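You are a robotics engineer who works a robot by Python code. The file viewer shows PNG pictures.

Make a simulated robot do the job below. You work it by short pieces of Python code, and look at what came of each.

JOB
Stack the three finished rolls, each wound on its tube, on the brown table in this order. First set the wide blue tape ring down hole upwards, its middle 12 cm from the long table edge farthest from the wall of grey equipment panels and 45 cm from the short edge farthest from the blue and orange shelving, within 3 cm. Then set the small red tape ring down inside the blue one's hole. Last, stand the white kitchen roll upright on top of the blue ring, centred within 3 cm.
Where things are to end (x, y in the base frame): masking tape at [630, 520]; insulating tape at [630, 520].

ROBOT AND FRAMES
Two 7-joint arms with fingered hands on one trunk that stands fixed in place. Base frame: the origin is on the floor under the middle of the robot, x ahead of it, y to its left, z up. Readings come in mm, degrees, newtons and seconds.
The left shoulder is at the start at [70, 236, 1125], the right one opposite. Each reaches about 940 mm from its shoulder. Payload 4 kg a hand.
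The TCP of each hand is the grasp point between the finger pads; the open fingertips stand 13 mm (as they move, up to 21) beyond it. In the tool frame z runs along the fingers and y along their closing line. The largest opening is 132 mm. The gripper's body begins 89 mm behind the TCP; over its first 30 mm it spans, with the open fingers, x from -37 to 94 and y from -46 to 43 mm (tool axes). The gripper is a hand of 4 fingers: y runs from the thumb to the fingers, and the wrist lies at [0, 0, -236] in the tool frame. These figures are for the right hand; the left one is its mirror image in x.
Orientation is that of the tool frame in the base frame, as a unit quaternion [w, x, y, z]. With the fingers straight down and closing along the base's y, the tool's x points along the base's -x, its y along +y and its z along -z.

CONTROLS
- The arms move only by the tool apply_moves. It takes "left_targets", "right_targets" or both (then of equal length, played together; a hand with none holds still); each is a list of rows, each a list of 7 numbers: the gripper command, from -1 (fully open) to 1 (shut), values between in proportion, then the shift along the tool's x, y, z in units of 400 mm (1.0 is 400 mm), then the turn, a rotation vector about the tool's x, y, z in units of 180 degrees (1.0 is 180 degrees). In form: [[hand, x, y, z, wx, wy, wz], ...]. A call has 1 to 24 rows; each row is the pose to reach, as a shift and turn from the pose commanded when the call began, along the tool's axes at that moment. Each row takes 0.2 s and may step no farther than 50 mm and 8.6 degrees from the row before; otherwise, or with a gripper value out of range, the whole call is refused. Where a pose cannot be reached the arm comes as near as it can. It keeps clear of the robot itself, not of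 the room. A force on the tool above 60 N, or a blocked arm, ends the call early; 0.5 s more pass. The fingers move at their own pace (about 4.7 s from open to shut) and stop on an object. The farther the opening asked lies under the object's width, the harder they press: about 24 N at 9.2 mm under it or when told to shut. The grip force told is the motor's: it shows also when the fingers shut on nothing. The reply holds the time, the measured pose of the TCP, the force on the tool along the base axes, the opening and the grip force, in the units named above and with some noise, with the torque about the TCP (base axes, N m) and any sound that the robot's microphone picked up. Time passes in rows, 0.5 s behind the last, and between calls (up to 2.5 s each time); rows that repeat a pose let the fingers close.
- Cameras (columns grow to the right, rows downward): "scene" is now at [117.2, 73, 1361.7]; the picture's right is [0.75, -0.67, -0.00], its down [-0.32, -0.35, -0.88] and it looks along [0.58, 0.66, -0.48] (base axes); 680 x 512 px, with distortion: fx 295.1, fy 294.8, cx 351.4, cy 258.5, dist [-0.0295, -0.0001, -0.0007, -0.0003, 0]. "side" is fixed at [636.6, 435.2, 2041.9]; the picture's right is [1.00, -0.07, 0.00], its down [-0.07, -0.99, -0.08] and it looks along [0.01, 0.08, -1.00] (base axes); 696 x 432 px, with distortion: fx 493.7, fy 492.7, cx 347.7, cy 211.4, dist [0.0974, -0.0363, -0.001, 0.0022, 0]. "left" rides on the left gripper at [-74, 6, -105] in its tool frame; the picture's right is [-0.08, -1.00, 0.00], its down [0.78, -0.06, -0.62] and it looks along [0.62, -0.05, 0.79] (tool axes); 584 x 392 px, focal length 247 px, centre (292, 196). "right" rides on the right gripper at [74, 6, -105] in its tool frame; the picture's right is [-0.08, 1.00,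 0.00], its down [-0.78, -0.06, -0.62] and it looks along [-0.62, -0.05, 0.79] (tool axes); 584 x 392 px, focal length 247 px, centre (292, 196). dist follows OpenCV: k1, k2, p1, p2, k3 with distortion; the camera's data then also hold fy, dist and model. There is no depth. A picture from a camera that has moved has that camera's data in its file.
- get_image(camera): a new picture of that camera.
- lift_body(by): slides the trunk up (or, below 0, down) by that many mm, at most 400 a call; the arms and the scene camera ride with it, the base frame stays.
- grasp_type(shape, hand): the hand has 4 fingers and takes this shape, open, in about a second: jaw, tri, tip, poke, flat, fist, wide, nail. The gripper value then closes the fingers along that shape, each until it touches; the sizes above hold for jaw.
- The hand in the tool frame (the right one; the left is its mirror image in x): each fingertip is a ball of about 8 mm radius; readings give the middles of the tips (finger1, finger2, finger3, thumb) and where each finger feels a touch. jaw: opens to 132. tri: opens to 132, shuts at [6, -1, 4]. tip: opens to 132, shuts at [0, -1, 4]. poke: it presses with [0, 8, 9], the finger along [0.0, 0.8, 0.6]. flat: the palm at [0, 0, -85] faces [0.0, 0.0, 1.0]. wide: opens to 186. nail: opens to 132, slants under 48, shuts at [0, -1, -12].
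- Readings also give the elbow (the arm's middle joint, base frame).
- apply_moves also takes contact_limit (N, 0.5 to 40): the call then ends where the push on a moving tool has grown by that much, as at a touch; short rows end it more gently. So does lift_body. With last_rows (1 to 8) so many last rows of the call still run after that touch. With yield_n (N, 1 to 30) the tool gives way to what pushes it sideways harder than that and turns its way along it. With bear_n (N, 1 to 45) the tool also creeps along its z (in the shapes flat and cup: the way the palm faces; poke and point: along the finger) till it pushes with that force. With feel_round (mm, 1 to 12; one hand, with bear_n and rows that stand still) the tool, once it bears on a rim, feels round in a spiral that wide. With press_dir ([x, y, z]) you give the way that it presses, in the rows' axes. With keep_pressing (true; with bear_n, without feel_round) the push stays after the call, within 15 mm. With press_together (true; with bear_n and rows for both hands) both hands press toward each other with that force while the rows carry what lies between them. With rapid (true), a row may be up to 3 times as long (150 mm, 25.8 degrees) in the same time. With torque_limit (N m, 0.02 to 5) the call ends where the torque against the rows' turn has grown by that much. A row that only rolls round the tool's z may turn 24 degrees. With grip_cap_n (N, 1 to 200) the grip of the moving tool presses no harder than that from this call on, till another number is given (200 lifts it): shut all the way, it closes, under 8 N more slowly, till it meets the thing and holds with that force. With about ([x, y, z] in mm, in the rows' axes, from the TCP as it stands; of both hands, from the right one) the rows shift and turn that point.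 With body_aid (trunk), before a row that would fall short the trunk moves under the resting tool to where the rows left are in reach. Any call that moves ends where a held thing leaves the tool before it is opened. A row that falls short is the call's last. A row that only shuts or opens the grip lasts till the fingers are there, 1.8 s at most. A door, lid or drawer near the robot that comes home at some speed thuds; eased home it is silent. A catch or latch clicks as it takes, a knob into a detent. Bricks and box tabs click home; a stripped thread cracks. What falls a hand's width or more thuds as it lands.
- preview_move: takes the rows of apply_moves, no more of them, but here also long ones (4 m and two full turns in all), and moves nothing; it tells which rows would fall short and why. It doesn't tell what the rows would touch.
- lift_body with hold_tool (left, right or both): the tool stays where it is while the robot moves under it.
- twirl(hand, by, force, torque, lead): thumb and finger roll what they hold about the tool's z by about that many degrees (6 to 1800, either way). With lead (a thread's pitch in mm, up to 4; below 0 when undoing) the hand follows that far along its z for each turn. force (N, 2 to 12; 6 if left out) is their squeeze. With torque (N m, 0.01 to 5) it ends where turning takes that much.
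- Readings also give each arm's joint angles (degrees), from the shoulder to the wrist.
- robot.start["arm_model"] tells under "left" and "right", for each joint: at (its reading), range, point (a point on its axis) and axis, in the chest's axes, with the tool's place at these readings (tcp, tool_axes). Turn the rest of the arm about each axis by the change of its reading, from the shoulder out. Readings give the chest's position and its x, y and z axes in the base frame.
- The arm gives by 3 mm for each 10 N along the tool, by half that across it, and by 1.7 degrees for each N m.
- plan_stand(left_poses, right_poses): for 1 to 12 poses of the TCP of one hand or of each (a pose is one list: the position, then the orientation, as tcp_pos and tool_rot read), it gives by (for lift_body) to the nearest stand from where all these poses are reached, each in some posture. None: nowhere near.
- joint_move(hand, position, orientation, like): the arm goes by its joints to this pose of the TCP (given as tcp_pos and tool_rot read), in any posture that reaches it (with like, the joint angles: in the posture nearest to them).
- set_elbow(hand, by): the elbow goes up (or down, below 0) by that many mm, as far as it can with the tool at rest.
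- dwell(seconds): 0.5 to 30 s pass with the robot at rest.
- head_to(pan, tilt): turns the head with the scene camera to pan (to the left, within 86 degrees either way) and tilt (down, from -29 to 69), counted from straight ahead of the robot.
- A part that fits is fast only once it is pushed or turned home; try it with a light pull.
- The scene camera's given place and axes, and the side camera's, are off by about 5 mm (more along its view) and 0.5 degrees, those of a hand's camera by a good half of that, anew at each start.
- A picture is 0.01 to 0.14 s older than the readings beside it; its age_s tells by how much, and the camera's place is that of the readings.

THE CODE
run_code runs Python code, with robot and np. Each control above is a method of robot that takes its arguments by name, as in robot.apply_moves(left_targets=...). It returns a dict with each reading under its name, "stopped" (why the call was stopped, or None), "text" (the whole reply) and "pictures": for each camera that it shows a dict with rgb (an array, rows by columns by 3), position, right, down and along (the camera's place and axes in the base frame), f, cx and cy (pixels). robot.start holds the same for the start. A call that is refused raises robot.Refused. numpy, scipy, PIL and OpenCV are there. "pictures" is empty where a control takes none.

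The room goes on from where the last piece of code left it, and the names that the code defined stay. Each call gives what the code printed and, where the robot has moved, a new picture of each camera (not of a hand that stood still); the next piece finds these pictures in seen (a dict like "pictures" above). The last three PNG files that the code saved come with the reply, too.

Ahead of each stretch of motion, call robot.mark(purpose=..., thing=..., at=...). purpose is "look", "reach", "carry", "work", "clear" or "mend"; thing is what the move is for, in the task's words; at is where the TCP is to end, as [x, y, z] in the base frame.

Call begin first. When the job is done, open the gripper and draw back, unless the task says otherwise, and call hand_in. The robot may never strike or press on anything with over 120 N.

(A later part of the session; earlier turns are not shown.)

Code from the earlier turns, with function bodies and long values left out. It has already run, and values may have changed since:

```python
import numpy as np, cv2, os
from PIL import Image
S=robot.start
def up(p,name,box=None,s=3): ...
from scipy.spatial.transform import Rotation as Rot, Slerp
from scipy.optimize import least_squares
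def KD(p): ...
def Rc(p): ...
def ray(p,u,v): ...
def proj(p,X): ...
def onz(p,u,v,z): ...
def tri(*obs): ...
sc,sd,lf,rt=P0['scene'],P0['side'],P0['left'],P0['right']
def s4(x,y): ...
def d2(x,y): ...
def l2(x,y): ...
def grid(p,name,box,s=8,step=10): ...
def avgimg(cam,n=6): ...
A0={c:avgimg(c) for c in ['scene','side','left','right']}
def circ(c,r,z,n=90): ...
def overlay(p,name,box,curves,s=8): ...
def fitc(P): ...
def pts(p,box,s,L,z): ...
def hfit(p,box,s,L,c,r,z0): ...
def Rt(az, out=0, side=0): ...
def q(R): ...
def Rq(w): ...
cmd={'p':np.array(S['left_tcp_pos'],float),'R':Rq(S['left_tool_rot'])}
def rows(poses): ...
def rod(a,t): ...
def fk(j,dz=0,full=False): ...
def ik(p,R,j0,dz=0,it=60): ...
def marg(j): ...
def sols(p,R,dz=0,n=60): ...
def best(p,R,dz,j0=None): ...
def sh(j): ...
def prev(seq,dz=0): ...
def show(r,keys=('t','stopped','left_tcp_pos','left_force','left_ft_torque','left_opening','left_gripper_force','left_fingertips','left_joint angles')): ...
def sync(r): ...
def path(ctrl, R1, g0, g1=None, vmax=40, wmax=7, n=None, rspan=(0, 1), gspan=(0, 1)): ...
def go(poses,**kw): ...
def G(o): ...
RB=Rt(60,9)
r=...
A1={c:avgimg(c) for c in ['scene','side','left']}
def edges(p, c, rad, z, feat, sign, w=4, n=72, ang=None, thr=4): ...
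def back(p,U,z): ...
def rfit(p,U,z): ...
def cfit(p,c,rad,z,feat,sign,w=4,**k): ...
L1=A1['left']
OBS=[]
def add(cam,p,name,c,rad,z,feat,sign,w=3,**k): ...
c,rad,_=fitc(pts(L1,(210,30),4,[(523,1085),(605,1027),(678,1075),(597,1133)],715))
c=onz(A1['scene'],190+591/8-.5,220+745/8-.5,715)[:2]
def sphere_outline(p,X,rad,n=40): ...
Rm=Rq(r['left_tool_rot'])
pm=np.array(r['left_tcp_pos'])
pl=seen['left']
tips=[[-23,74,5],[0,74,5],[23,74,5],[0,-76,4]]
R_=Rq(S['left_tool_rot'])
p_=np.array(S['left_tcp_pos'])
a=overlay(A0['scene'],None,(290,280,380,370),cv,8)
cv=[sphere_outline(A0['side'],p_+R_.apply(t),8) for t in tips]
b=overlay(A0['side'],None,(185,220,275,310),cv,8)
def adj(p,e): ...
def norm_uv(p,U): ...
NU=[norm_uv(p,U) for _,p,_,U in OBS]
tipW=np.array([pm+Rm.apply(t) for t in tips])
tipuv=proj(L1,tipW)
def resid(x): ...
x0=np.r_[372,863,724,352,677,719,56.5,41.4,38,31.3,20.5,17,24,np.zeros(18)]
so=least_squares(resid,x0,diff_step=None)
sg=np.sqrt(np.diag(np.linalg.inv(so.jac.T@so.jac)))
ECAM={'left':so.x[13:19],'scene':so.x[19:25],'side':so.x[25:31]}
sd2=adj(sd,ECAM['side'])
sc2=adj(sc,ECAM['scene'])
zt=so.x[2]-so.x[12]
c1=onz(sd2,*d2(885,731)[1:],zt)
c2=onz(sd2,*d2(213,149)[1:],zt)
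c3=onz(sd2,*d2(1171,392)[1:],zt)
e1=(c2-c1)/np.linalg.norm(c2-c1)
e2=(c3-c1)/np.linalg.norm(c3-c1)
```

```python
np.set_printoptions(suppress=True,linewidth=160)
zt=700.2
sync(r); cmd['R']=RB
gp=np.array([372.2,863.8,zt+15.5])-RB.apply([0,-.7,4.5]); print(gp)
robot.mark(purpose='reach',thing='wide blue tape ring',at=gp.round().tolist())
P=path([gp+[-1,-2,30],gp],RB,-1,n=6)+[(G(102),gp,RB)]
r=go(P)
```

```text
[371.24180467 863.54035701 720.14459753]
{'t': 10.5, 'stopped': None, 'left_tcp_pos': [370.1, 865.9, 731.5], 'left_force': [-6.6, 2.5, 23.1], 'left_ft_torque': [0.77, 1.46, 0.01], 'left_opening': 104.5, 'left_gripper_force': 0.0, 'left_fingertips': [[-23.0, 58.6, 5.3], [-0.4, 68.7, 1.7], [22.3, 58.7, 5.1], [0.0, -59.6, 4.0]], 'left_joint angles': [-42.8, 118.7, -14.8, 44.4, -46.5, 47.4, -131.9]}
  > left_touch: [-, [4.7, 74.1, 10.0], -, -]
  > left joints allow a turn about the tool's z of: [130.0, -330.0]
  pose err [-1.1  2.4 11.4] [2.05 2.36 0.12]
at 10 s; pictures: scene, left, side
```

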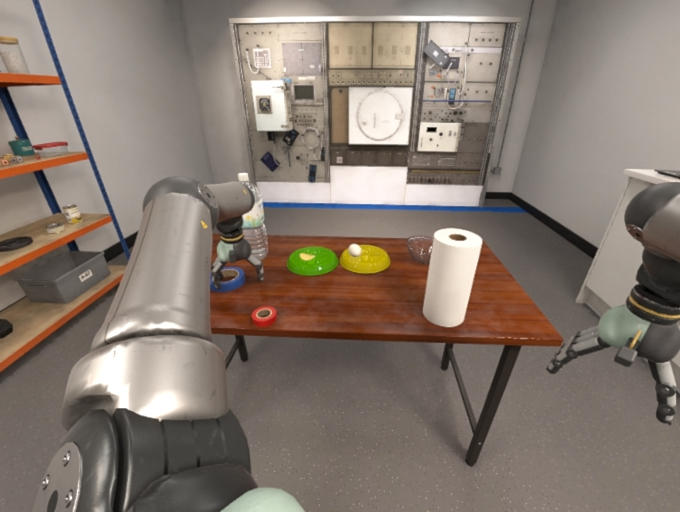

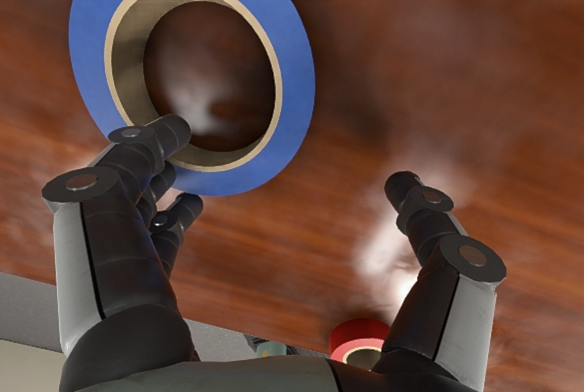

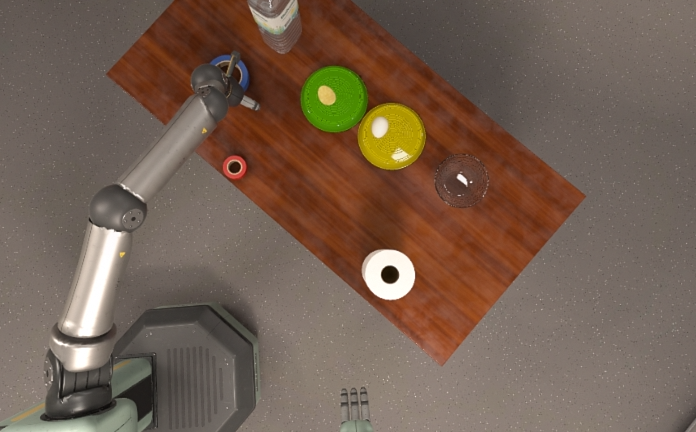

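```python
L2=seen['left']
c,rad,_=fitc(back(L2,[(69,20),(315,70),(215,196),(300,15),(90,112),(285,160)],724.7)); print(c,rad)
print(cfit(L2,c,56.3,724.7,(-1,0,1),-1)[1:],cfit(L2,c,41.2,724.7,(-1,0,1),1)[1:])
cb=cfit(L2,c,56.3,724.7,(-1,0,1),-1)[1]
overlay(L2,'a.png',(0,0,584,392),[circ(cb,56.3,724.7),circ(cb,37.9,724.7),circ(cb,37.9,700.2),circ([352.7,677.5],31.2,719.5)],2)
sdn=adj(seen['side'],ECAM['side'])
overlay(sdn,'b.png',(160,0,380,200),[circ(cb,56.3,724.7),circ([352.7,677.5],31.2,719.5),circ([505,1040],50,700)],5)
print(r['chest position'])
for az in (60,68):
  for tl in (9,12,14,16,18,20):
    R=Rt(az,tl); g_=np.r_[cb,zt+17]-R.apply([0,-.7,4.5])
    print(az,tl,sh(best(g_,R,-148)),prev([(-1,[370,866,760],RB),(-1,g_+[0,0,40],R),(-1,g_,R)]))
```

```text
[348.9 925.2] 55.6
(array([348.6, 924.6]), np.float64(55.9), np.float64(0.06)) (array([348.5, 924.7]), np.float64(40.9), np.float64(0.04))
[1.2, -0.6, 975.5]
60 9 None every row is in reach
60 12 ([-53, 115, -30, 33, -6, 60, -104], 13) every row is in reach
60 14 ([-47, 117, -37, 39, -1, 55, -100], 19) every row is in reach
60 16 ([-42, 116, -32, 43, -15, 50, -112], 24) every row is in reach
60 18 ([-37, 115, -30, 46, -22, 45, -119], 29) every row is in reach
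60 20 ([-31, 113, -25, 47, -33, 38, -129], 34) every row is in reach
68 9 None every row is in reach
68 12 ([-54, 116, -32, 34, -3, 59, -93], 12) every row is in reach
68 14 ([-48, 117, -33, 39, -8, 54, -97], 18) every row is in reach
68 16 ([-44, 117, -31, 43, -18, 49, -105], 22) every row is in reach
68 18 ([-39, 117, -31, 46, -22, 44, -109], 27) every row is in reach
68 20 ([-35, 113, -19, 45, -39, 36, -125], 31) every row is in reach
at 10 s; pictures: scene, side, a.png, b.png
```

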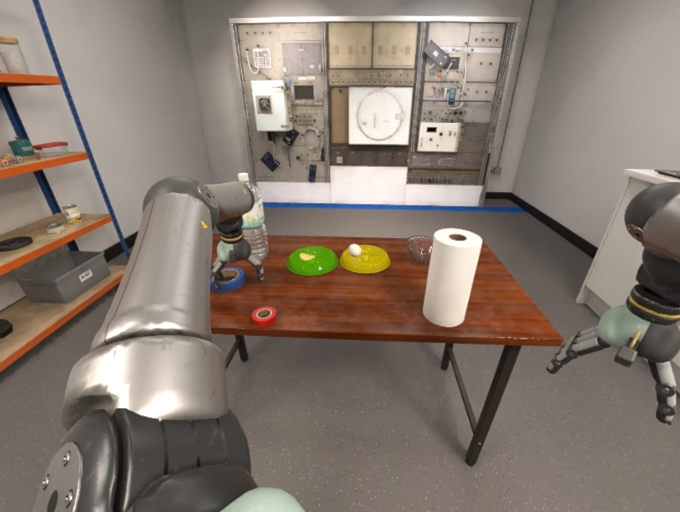

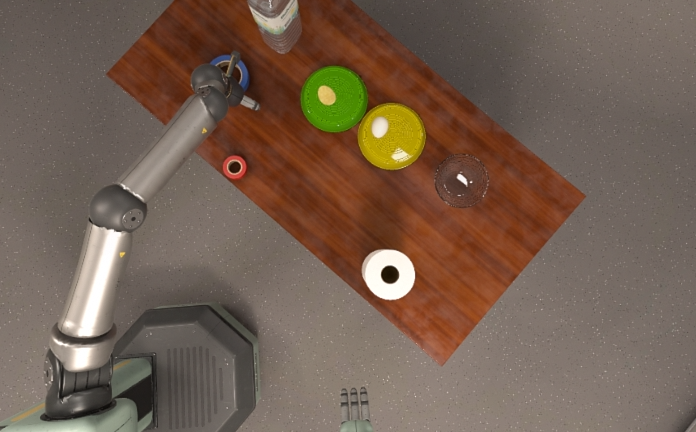

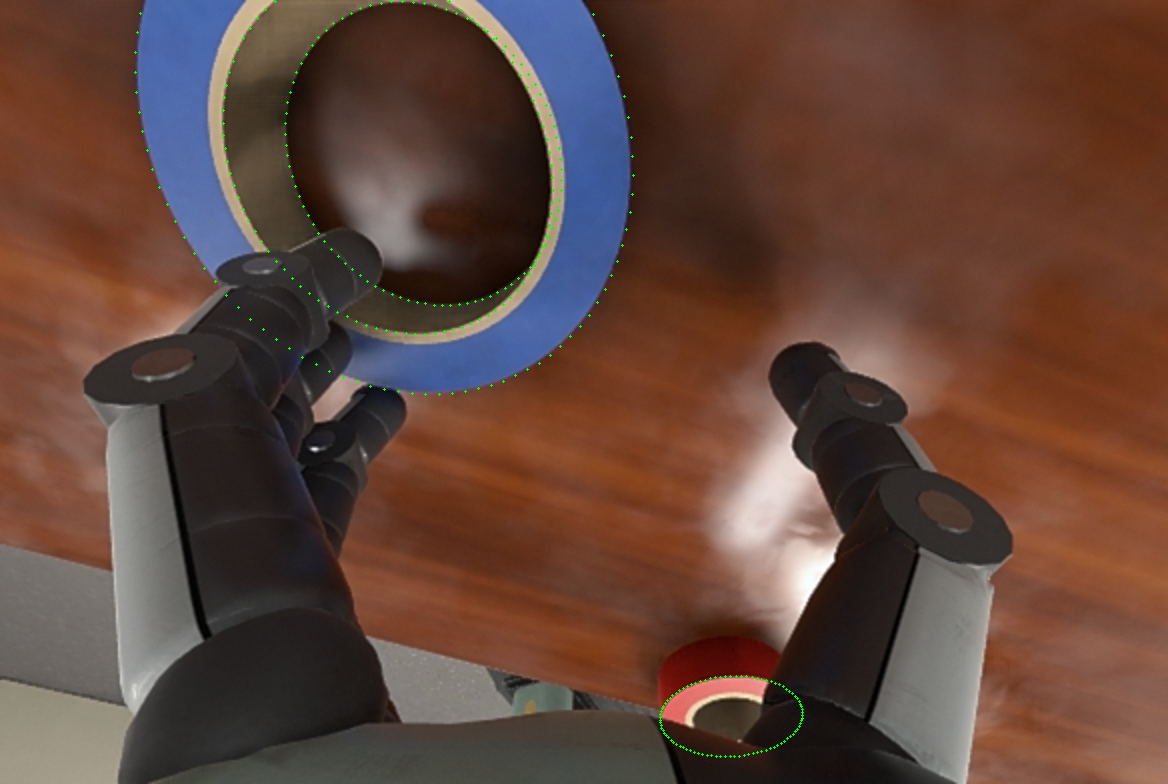

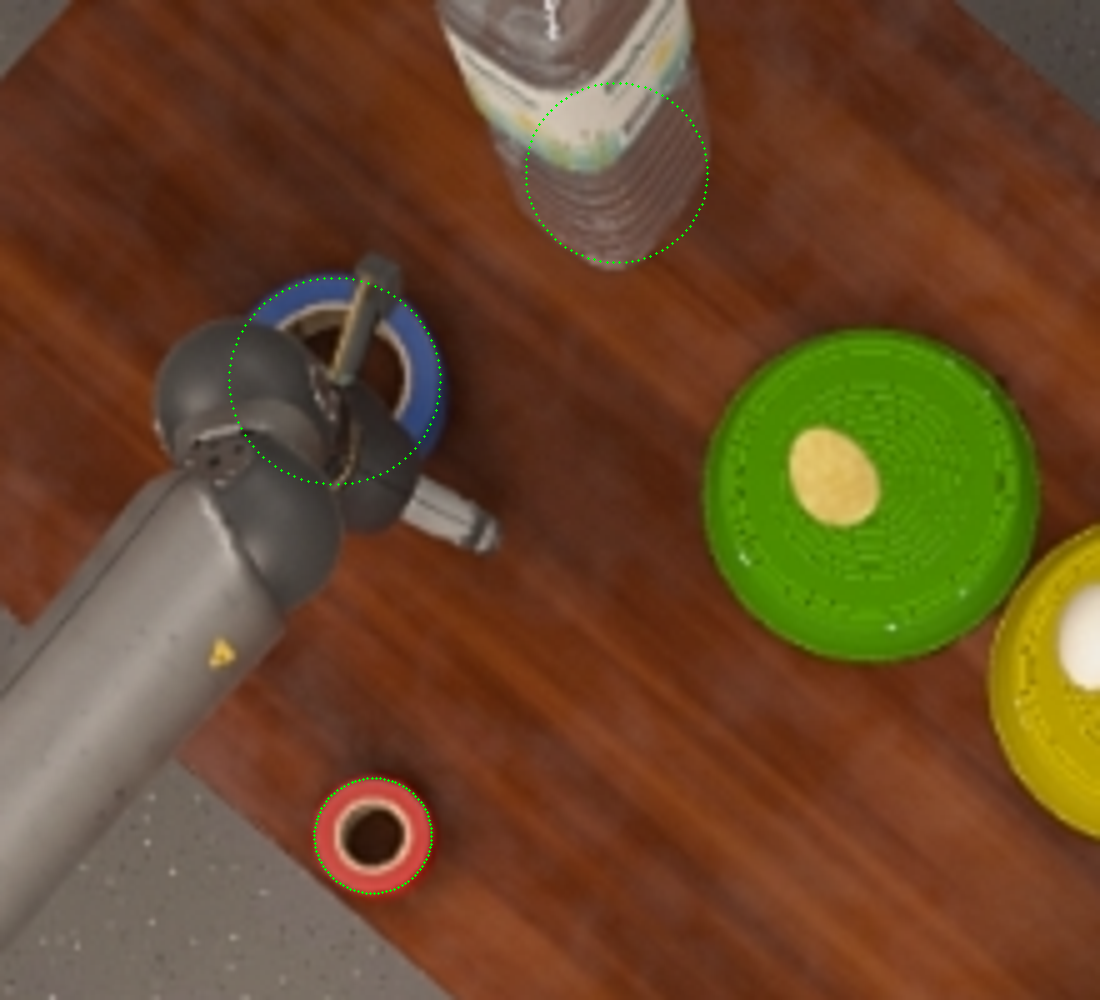

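```python
RB=Rt(64,14)
gp=np.array([349.3,925,zt+16.5])-RB.apply([0,-.7,4.5])
robot.mark(purpose='mend',thing='wide blue tape ring',at=gp.round().tolist())
pre=gp+[0,0,36]
P=path([cmd['p']+[0,0,50],[366,875,775],pre+[3,-12,14],pre],RB,G(102),-1,n=8,rspan=(.2,1),gspan=(.2,.6))
t=prev(P);print(len(P),t,[p[1].round().tolist() for p in P])
if t.startswith('every'): r=go(P)
L3=avgimg('left',3)
print(cfit(L3,cb,56.3,724.7,(-1,0,1),-1,w=8)[1:],cfit(L3,cb,41.2,724.7,(-1,0,1),1,w=8)[1:])
```

```text
8 every row is in reach [[371.0, 864.0, 726.0], [371.0, 865.0, 740.0], [369.0, 868.0, 755.0], [365.0, 879.0, 766.0], [359.0, 893.0, 769.0], [353.0, 908.0, 766.0], [349.0, 920.0, 761.0], [348.0, 924.0, 757.0]]
{'t': 12.6, 'stopped': None, 'left_tcp_pos': [349.1, 924.6, 757.2], 'left_force': [-0.7, -0.6, 0.7], 'left_ft_torque': [0.0, 0.0, -0.02], 'left_opening': 132.0, 'left_gripper_force': 0.0, 'left_fingertips': [[-23.4, 74.4, 6.1], [0.4, 76.0, 6.5], [22.8, 74.4, 6.2], [0.4, -74.8, 4.7]], 'left_joint angles': [-49.3, 115.7, -15.3, 29.4, -40.0, 56.3, -130.0]}
  > left joints allow a turn about the tool's z of: [120.0, -310.0]
  pose err [0.9 0.3 0.1] [ 0.03  0.07 -0.1 ]
(array([357.7, 921.9]), np.float64(54.0), np.float64(0.56)) (array([384.1, 907.8]), np.float64(41.3), np.float64(0.04))
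at 13 s; pictures: scene, left, side
```

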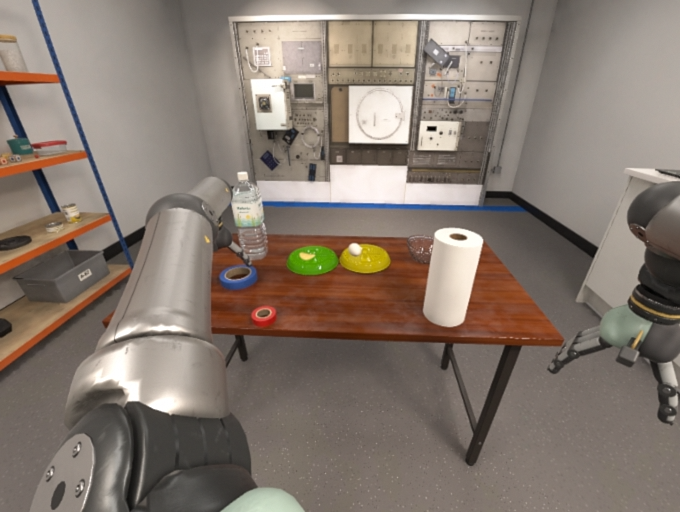

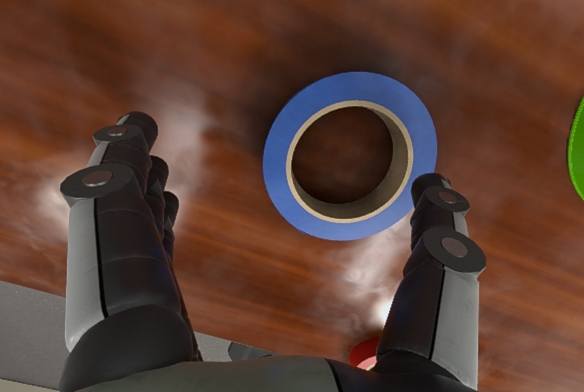

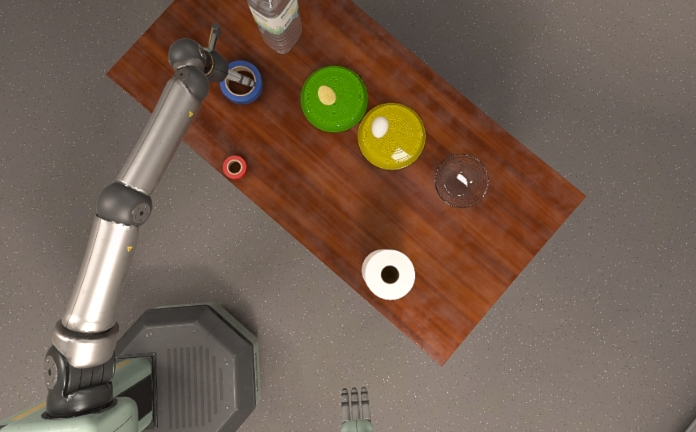

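```python
def findblue(p,z=724.7):
    im=p['rgb'].astype(int); m=((im[...,2]-im[...,0]>35)&(im[...,2]>90)).astype(np.uint8)
    n,lab,st,_=cv2.connectedComponentsWithStats(m);k=1+st[1:,4].argmax()
    hull=cv2.convexHull(np.argwhere(lab==k)[:,::-1].astype(np.int32))[:,0].astype(float)
    _,(c,rad,s)=rfit(p,hull,z)
    return cfit(p,c,56.3,z,(-1,0,1),-1,w=6)[1:],cfit(p,c,41.2,z,(-1,0,1),1,w=6)[1:]
print(findblue(L3)); print(findblue(seen['left']))
L4=avgimg('left',3); print(findblue(L4))
cb=findblue(L4)[1][0]
RB=Rt(62,14)
gp=np.r_[cb,zt+16.5]-RB.apply([0,-.3,5])
print(gp,sh(best(gp,RB,-148)),sh(best(gp+[0,0,35],RB,-148)),prev([(-1,gp+[0,0,33],RB),(-1,gp,RB)]))
```

```text
((array([384.1, 907.8]), np.float64(56.5), np.float64(0.11)), (array([384.1, 907.8]), np.float64(41.3), np.float64(0.04)))
((array([384.1, 907.8]), np.float64(56.5), np.float64(0.11)), (array([384.1, 907.8]), np.float64(41.3), np.float64(0.05)))
((array([384.1, 907.8]), np.float64(56.5), np.float64(0.11)), (array([384.1, 907.8]), np.float64(41.3), np.float64(0.04)))
[383.26723847 906.87281969 721.55147863] ([-51, 120, -30, 40, -7, 54, -100], 15) ([-46, 121, -32, 40, -12, 57, -103], 20) every row is in reach
at 13 s; pictures: scene, side
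```

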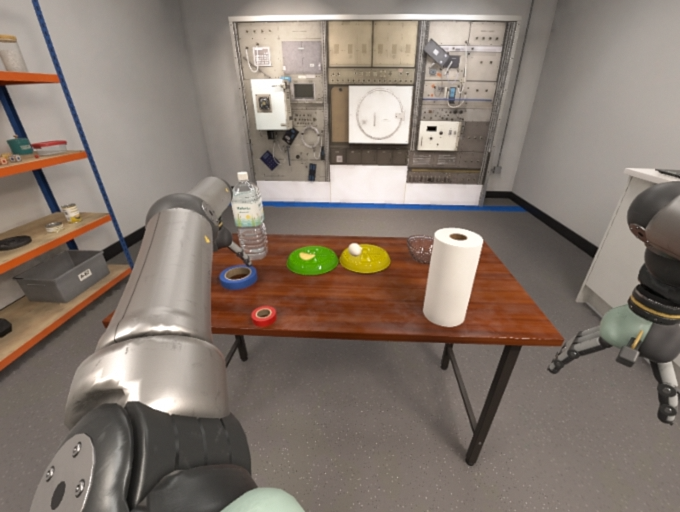

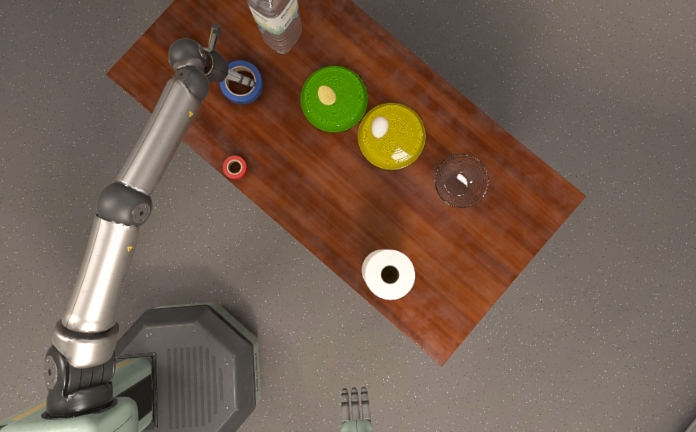

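```python
robot.mark(purpose='reach',thing='wide blue tape ring',at=gp.round().tolist())
cmd['p']=(cmd['p']+np.array(r['left_tcp_pos']))/2
P=path([gp+[0,0,38],gp+[0,0,34],gp],RB,-1,n=8)
print([p[1].round().tolist() for p in P])
r=go(P,contact_limit=4)
L5=avgimg('left',2); print(findblue(L5))
```

```text
[[352.0, 923.0, 757.0], [360.0, 919.0, 758.0], [369.0, 914.0, 757.0], [378.0, 910.0, 754.0], [382.0, 907.0, 745.0], [383.0, 907.0, 734.0], [383.0, 907.0, 725.0], [383.0, 907.0, 722.0]]
{'t': 16.3, 'stopped': None, 'left_tcp_pos': [384.8, 906.9, 723.2], 'left_force': [-0.2, -0.6, 0.1], 'left_ft_torque': [0.01, -0.03, 0.0], 'left_opening': 132.0, 'left_gripper_force': 0.0, 'left_fingertips': [[-23.4, 74.4, 6.1], [0.4, 76.0, 6.5], [22.8, 74.0, 5.6], [0.0, -75.7, 3.8]], 'left_joint angles': [-53.1, 116.5, -10.7, 34.3, -36.1, 51.3, -125.2]}
  > left joints allow a turn about the tool's z of: [120.0, -310.0]
  pose err [1.5 0.  1.6] [ 0.06 -0.05  0.03]
((array([383.8, 908. ]), np.float64(56.3), np.float64(0.11)), (array([383.8, 908.1]), np.float64(41.3), np.float64(0.04)))
at 16 s; pictures: scene, left, side
```

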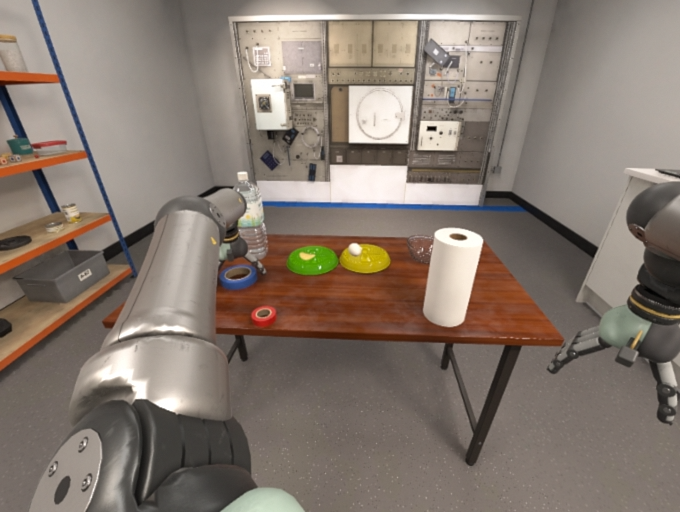

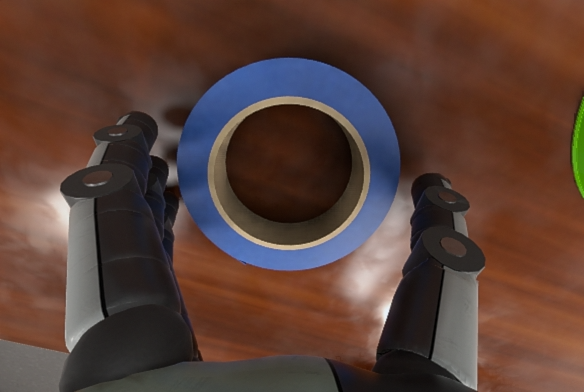

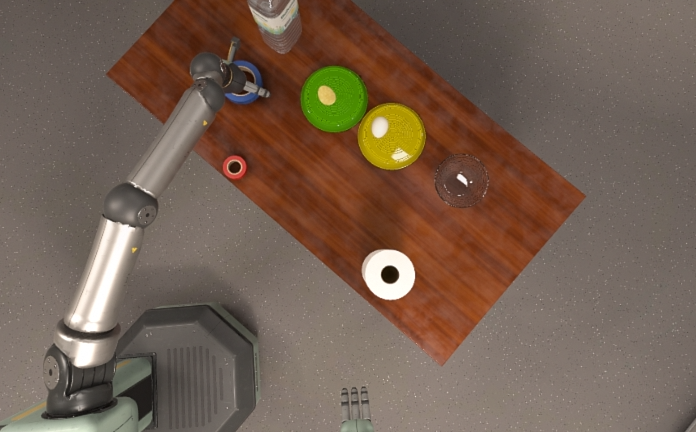

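```python
cmd['p']=np.array(r['left_tcp_pos'],float)
gp2=np.array([383.3,907.0,721.5])
r=go([(G(126),gp2,RB),(G(98),gp2,RB)],grip_cap_n=16)
L6=avgimg('left',2); print(findblue(L6))
```

```text
{'t': 18.2, 'stopped': None, 'left_tcp_pos': [382.0, 907.7, 720.6], 'left_force': [-0.6, 0.6, 0.5], 'left_ft_torque': [-0.01, -0.01, 0.02], 'left_opening': 100.7, 'left_gripper_force': 12.3, 'left_fingertips': [[-22.7, 56.2, 4.6], [-0.7, 58.9, 5.3], [23.3, 53.9, 6.2], [-0.2, -62.7, 4.3]], 'left_joint angles': [-52.5, 116.2, -10.9, 34.7, -36.3, 50.9, -125.6]}
  > left_touch: [[-21.6, 51.1, 4.7], [1.3, 54.5, 5.0], [21.2, 49.3, 6.9], [-1.1, -55.0, 3.1]]
  > left joints allow a turn about the tool's z of: [120.0, -310.0]
  pose err [-1.3  0.7 -0.9] [ 0.06 -0.05  0.03]
((array([385.4, 908.1]), np.float64(56.2), np.float64(0.08)), (array([385.4, 908.2]), np.float64(41.1), np.float64(0.04)))
at 18 s; pictures: scene, left, side
```

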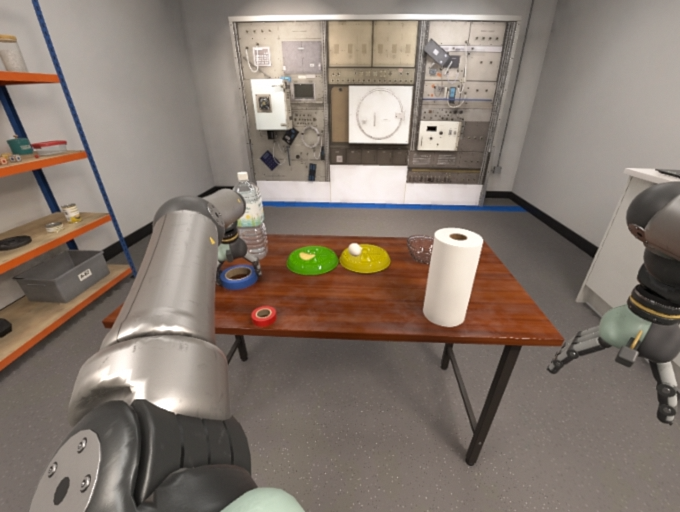

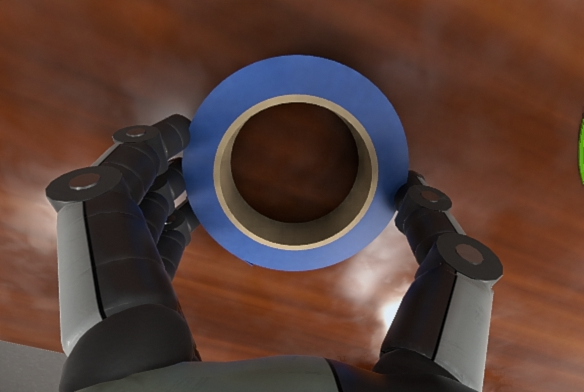

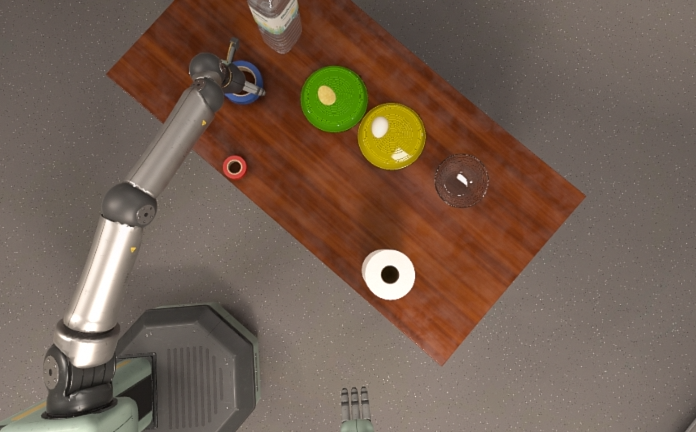

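```python
sync(r); cmd['R']=RB; cmd['p']=(cmd['p']*2+gp2)/3
off_b=RB.inv().apply(np.array([385.2,908.1,zt])-cmd['p']); print(off_b)
T=np.array([631,518.5,zt]); RP=Rt(52,14)
pp=T-RP.apply(off_b); print(pp)
robot.mark(purpose='carry',thing='wide blue tape ring',at=pp.round().tolist())
p0=cmd['p']
P=path([p0+[0,0,70],p0+[10,-30,75],pp+[-20,30,65],pp+[0,0,60],pp+[0,0,14]],RP,G(98),n=18)
t=prev(P);print(len(P),t,[p[1].round().tolist() for p in P])
if t.startswith('every'): r=go(P)
```

```text
[ 3.20490444 -2.14548968 20.53462971]
[628.16538804 518.35671505 720.9       ]
18 every row is in reach [[382.0, 907.0, 726.0], [384.0, 905.0, 742.0], [391.0, 892.0, 762.0], [406.0, 867.0, 774.0], [424.0, 838.0, 780.0], [442.0, 807.0, 783.0], [461.0, 777.0, 785.0], [480.0, 747.0, 786.0], [500.0, 717.0, 785.0], [519.0, 687.0, 785.0], [538.0, 657.0, 783.0], [557.0, 627.0, 781.0], [577.0, 597.0, 778.0], [596.0, 568.0, 774.0], [612.0, 542.0, 766.0], [624.0, 524.0, 755.0], [628.0, 519.0, 740.0], [628.0, 518.0, 735.0]]
{'t': 23.0, 'stopped': None, 'left_tcp_pos': [629.8, 519.1, 735.1], 'left_force': [-0.4, -0.1, -0.8], 'left_ft_torque': [-0.04, -0.01, 0.01], 'left_opening': 99.2, 'left_gripper_force': 2.3, 'left_fingertips': [[-22.7, 56.2, 4.6], [-0.7, 58.9, 5.3], [22.3, 53.8, 5.1], [0.2, -65.7, 3.3]], 'left_joint angles': [-49.6, 140.8, 21.0, 76.7, -54.0, 24.3, -96.3]}
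  > left_touch: [[-22.4, 49.3, 5.4], [1.2, 51.4, 4.9], -, [0.0, -56.8, 0.2]]
  > left joints allow a turn about the tool's z of: [80.0, -280.0]
  pose err [1.6 0.7 0.2] [-0.29 -0.07  0.07]
at 23 s; pictures: scene, left, side
```

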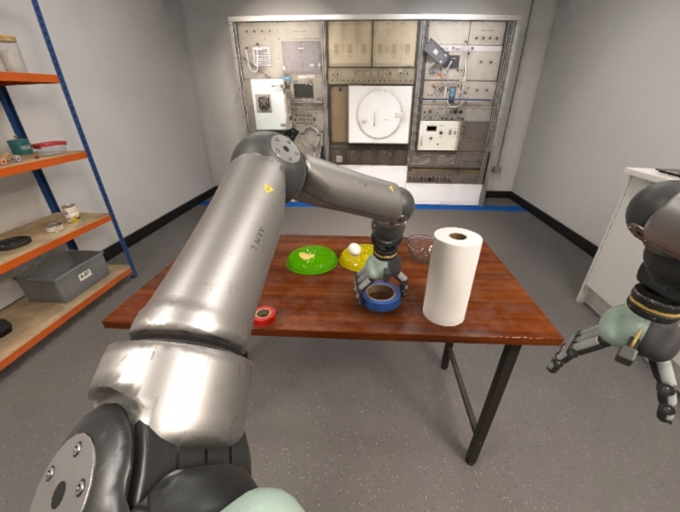

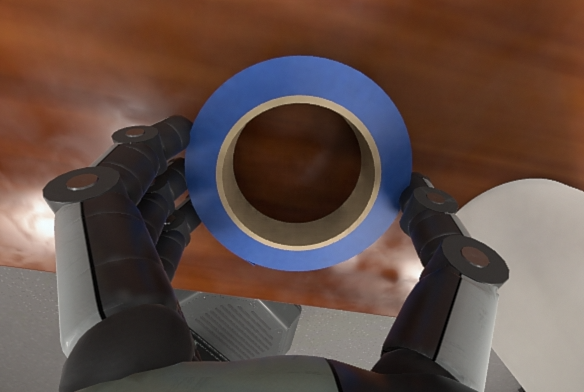

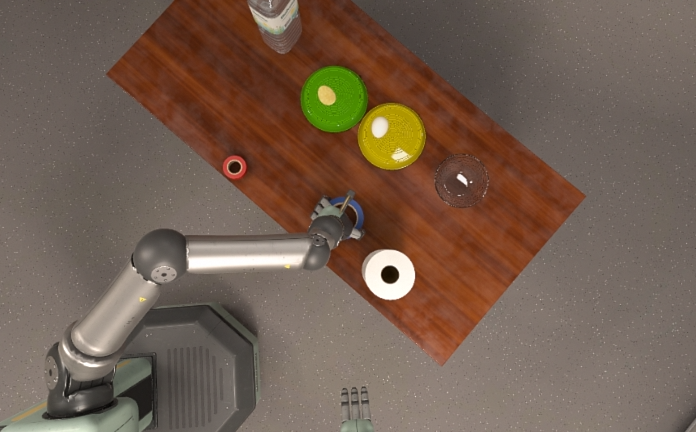

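```python
L7=seen['left']; print(findblue(L7,724.7+14.2))
P=path([cmd['p']+[-2,0,-8],cmd['p']+[-2,0,-15.5]],RP,G(98),n=5)
r=go(P,contact_limit=3)
L8=avgimg('left',2); print(findblue(L8))
```

```text
((array([634.3, 518.1]), np.float64(55.9), np.float64(0.09)), (array([634.2, 518.1]), np.float64(41.0), np.float64(0.08)))
{'t': 24.7, 'stopped': "stopped in row 5 (left hand): the force on the tool changed by as much as was asked; the commanded pose now lies on the row's line, as far along as the tool got", 'left_tcp_pos': [627.4, 520.3, 721.3], 'left_force': [0.9, 0.0, -1.0], 'left_ft_torque': [0.01, 0.01, -0.03], 'left_opening': 99.3, 'left_gripper_force': 3.2, 'left_fingertips': [[-22.7, 56.2, 4.6], [-0.7, 58.9, 5.3], [22.7, 54.0, 6.6], [-0.3, -63.6, 3.2]], 'left_joint angles': [-50.6, 140.2, 20.9, 77.4, -52.9, 23.1, -95.7]}
  > left_touch: [[-22.3, 50.3, 4.7], [1.1, 52.7, 5.2], [19.7, 48.3, 5.8], [-0.7, -56.7, 1.6]]
  > left joints allow a turn about the tool's z of: [80.0, -280.0]
  > stopped in row 5 (left hand): the force on the tool changed by as much as was asked; the commanded pose now lies on the row's line, as far along as the tool got
  pose err [1.2 1.9 1.9] [-0.18 -0.02  0.08]
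((array([631.5, 519.3]), np.float64(56.3), np.float64(0.09)), (array([631.3, 519.3]), np.float64(41.3), np.float64(0.09)))
at 25 s; pictures: scene, left, side
```

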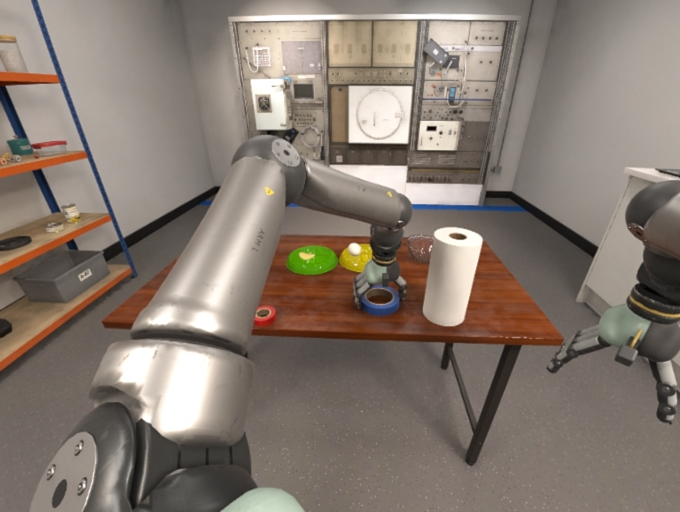

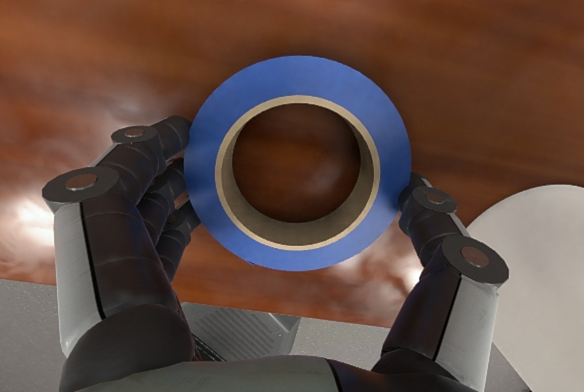

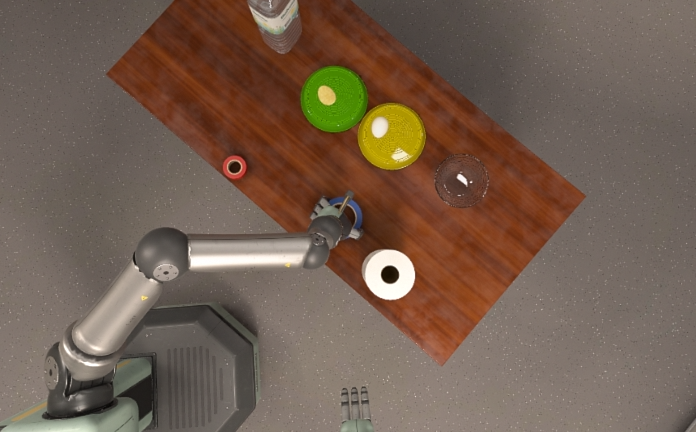

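```python
cmd['R']=RP
p0=cmd['p'].copy(); up_=p0+[-12,6,52]
robot.mark(purpose='clear',thing='wide blue tape ring',at=up_.round().tolist())
P=[(G(126),p0,RP)]+path([p0+[0,0,30],p0+[0,0,42],up_],RP,-1,n=5)
r=go(P)
L9=avgimg('left',2); print(findblue(L9))
robot.mark(purpose='reach',thing='small red tape ring',at=[368,660,719])
r=robot.grasp_type(shape='tip',hand='left'); show(r)
```

```text
{'t': 27.6, 'stopped': None, 'left_tcp_pos': [614.5, 522.5, 773.0], 'left_force': [-1.2, 0.1, 1.0], 'left_ft_torque': [-0.01, -0.01, 0.0], 'left_opening': 130.5, 'left_gripper_force': 0.0, 'left_fingertips': [[-22.5, 73.7, 4.4], [0.4, 73.8, 4.6], [23.4, 74.6, 5.4], [-0.7, -76.3, 3.2]], 'left_joint angles': [-44.4, 138.6, 22.5, 78.4, -60.1, 24.4, -99.8]}
  > left joints allow a turn about the tool's z of: [80.0, -280.0]
  pose err [-0.9 -3.8 -0.3] [-0.24 -0.17  0.06]
((array([629.5, 517.8]), np.float64(55.8), np.float64(0.06)), (array([629.5, 517.9]), np.float64(40.8), np.float64(0.04)))
{'t': 28.5, 'stopped': None, 'left_tcp_pos': [614.5, 523.0, 772.7], 'left_force': [0.3, 1.0, 0.1], 'left_ft_torque': [0.02, -0.01, -0.02], 'left_opening': 131.2, 'left_gripper_force': 0.0, 'left_fingertips': [[-22.8, 99.4, -10.2], [0.4, 73.8, 4.6], [23.1, 97.3, -7.0], [-0.7, -76.3, 3.2]], 'left_joint angles': [-44.5, 138.6, 22.5, 78.3, -60.1, 24.4, -99.9]}
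  pose err [-0.9 -3.3 -0.6] [-0.24 -0.17  0.06]
at 28 s; pictures: scene, left, side
```

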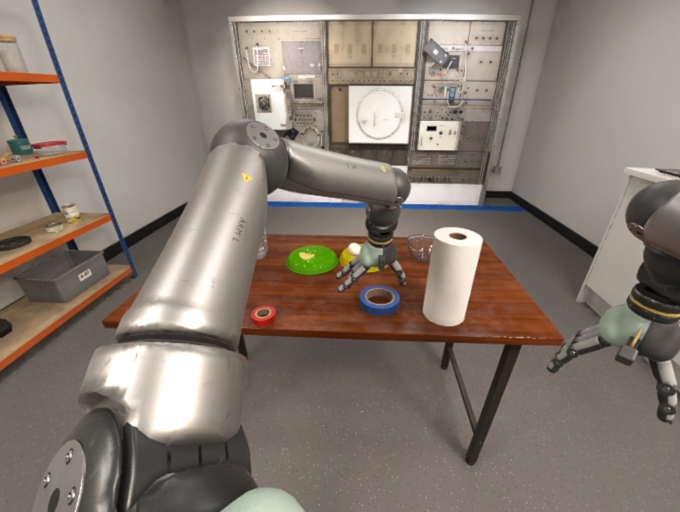

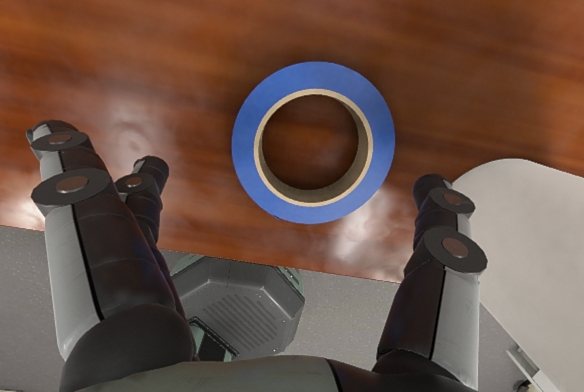

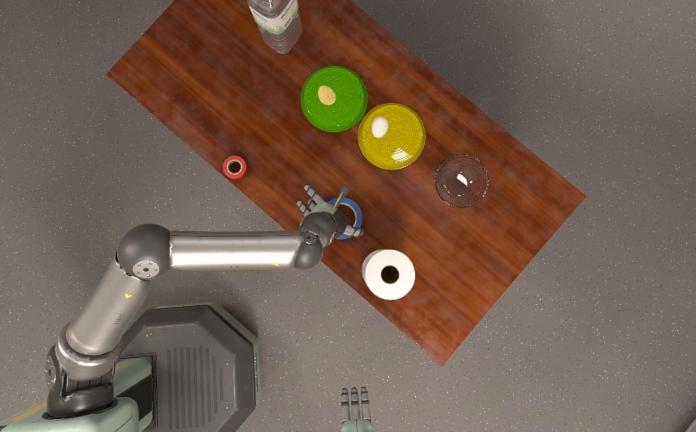

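```python
L10=avgimg('left',3); print(findblue(L10))
cmd['p']=np.array([614.5,522.8,772.8]); cmd['R']=Rq(r['left_tool_rot'])
RR=Rt(42,8); cr=np.array([352.7,677.5]); zr=719.6
gr=np.r_[cr,zr-4]-RR.apply([0,23,4.5]); print(gr)
robot.mark(purpose='reach',thing='small red tape ring',at=gr.round().tolist())
pre=gr+[0,0,28]
P=path([cmd['p']+[-60,30,10],pre+[30,-15,35],pre],RR,-1,G(28),n=17,vmax=30)
# fingers close at their own even pace
P=[(max(-1,min(G(28),-1+(i+2)*(G(28)+1)/15)),p,R) for i,(g,p,R) in enumerate(P)]
t=prev(P);print(len(P),t)
if t.startswith('every'): r=go(P)
L11=avgimg('left',4)
overlay(L11,'a.png',(170,60,420,260),[circ(cr,31.2,zr),circ(cr,16.8,zr)]+[sphere_outline(L11,np.array(r['left_tcp_pos'])+Rq(r['left_tool_rot']).apply(r['left_fingertips'][i]),rad) for i,rad in ((1,8),(3,9))],5)
```

```text
((array([629.5, 517.6]), np.float64(55.8), np.float64(0.06)), (array([629.5, 517.6]), np.float64(40.9), np.float64(0.04)))
[367.62458798 659.9886066  720.05620631]
17 every row is in reach
{'t': 32.4, 'stopped': None, 'left_tcp_pos': [367.9, 661.2, 749.3], 'left_force': [0.3, 0.8, -0.4], 'left_ft_torque': [0.0, -0.01, 0.0], 'left_opening': 26.3, 'left_gripper_force': 0.0, 'left_fingertips': [[-23.2, 99.2, -10.0], [0.5, 21.9, 5.3], [23.2, 98.3, -9.0], [0.2, -23.9, 5.2]], 'left_joint angles': [13.8, 116.9, -28.6, 98.3, -67.1, 17.7, -133.7]}
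  > left joints allow a turn about the tool's z of: [60.0, -310.0]
  pose err [0.3 1.2 1.2] [ 0.24 -0.02  0.19]
at 32 s; pictures: scene, left, side, a.png
```

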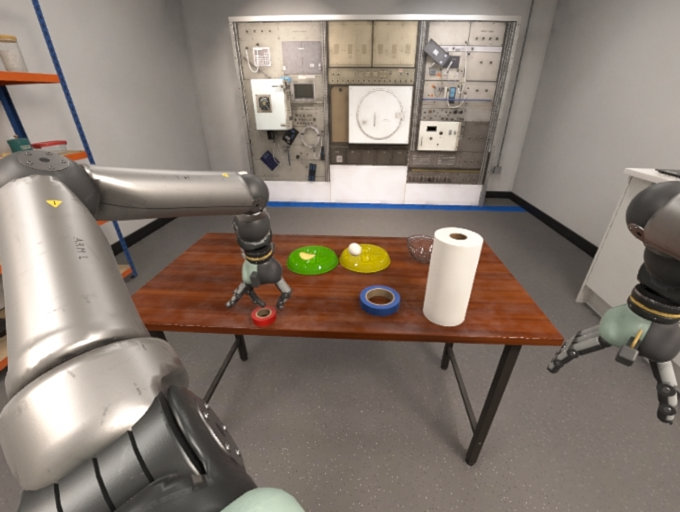

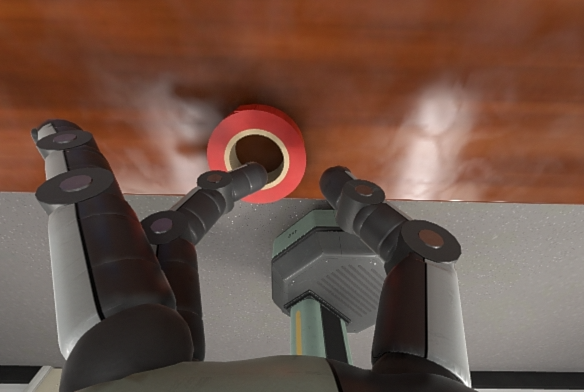

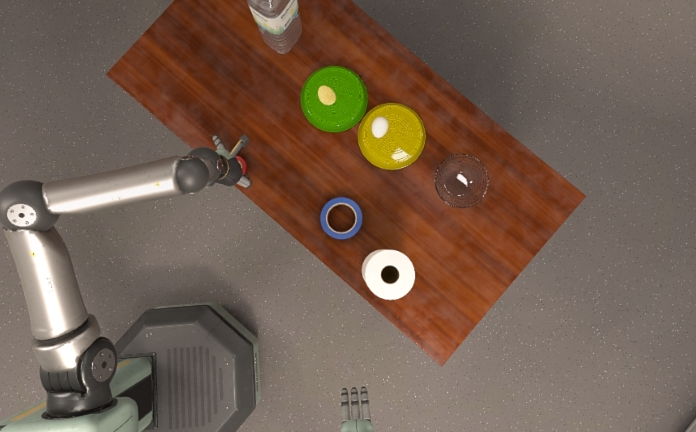

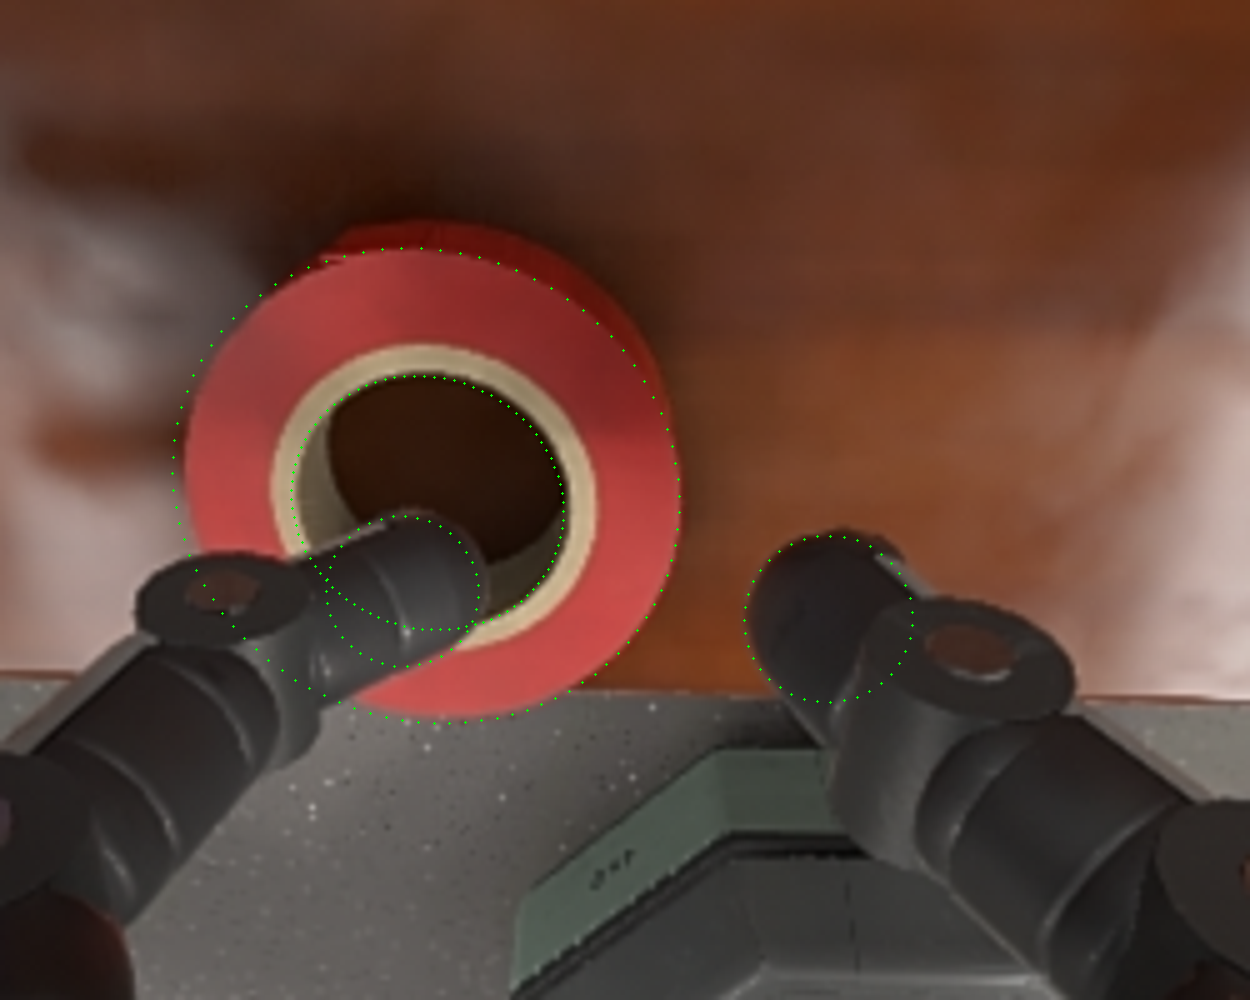

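```python
Rm=Rq(r['left_tool_rot']);pm=np.array(r['left_tcp_pos'])
def ontoolx(p,u,v,x):
    o,d=ray(p,u,v);o=Rm.inv().apply(o-pm);d=Rm.inv().apply(d);return (o+d*(x-o[0])/d[0]).round(1)
for nm,u,v,x in [('f dip',214,179,-9.5),('f dip l',197,181,-9.5),('f dip r',231,178,-9.5),('f pip',160,226,-10.5),('t dip',364,191,-10.5),('t dip l',345,185,-10.5),('t dip r',384,196,-10.5),('t pip',431,239,-12)]: print(nm,ontoolx(L11,u,v,x))
for z in (718,719,720):
    print(z,cfit(L11,cr,20.5,z,(0,1,0),-1)[1:],cfit(L11,cr,16.8,z,(1,1,1),1)[1:])
SC=avgimg('scene',4)
grid(SC,'a.png',(215,255,310,335),10)
grid(L11,'b.png',(130,80,470,290),4)
```

```text
f dip [ -9.5  35.5 -12.2]
f dip l [ -9.5  42.3 -14.6]
f dip r [ -9.5  28.2 -10.4]
f pip [-10.5  46.  -43.8]
t dip [-10.5 -32.5 -14.9]
t dip l [-10.5 -24.4 -11.2]
t dip r [-10.5 -40.9 -17.7]
t pip [-12.  -50.1 -43.7]
718 (array([353. , 676.8]), np.float64(20.3), np.float64(0.06)) (array([352.9, 676.9]), np.float64(17.1), np.float64(0.07))
719 (array([353.4, 677. ]), np.float64(20.2), np.float64(0.06)) (array([353.3, 677.1]), np.float64(17.0), np.float64(0.06))
720 (array([353.7, 677.2]), np.float64(20.0), np.float64(0.06)) (array([353.7, 677.2]), np.float64(16.8), np.float64(0.06))
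at 32 s; pictures: a.png, b.png
```

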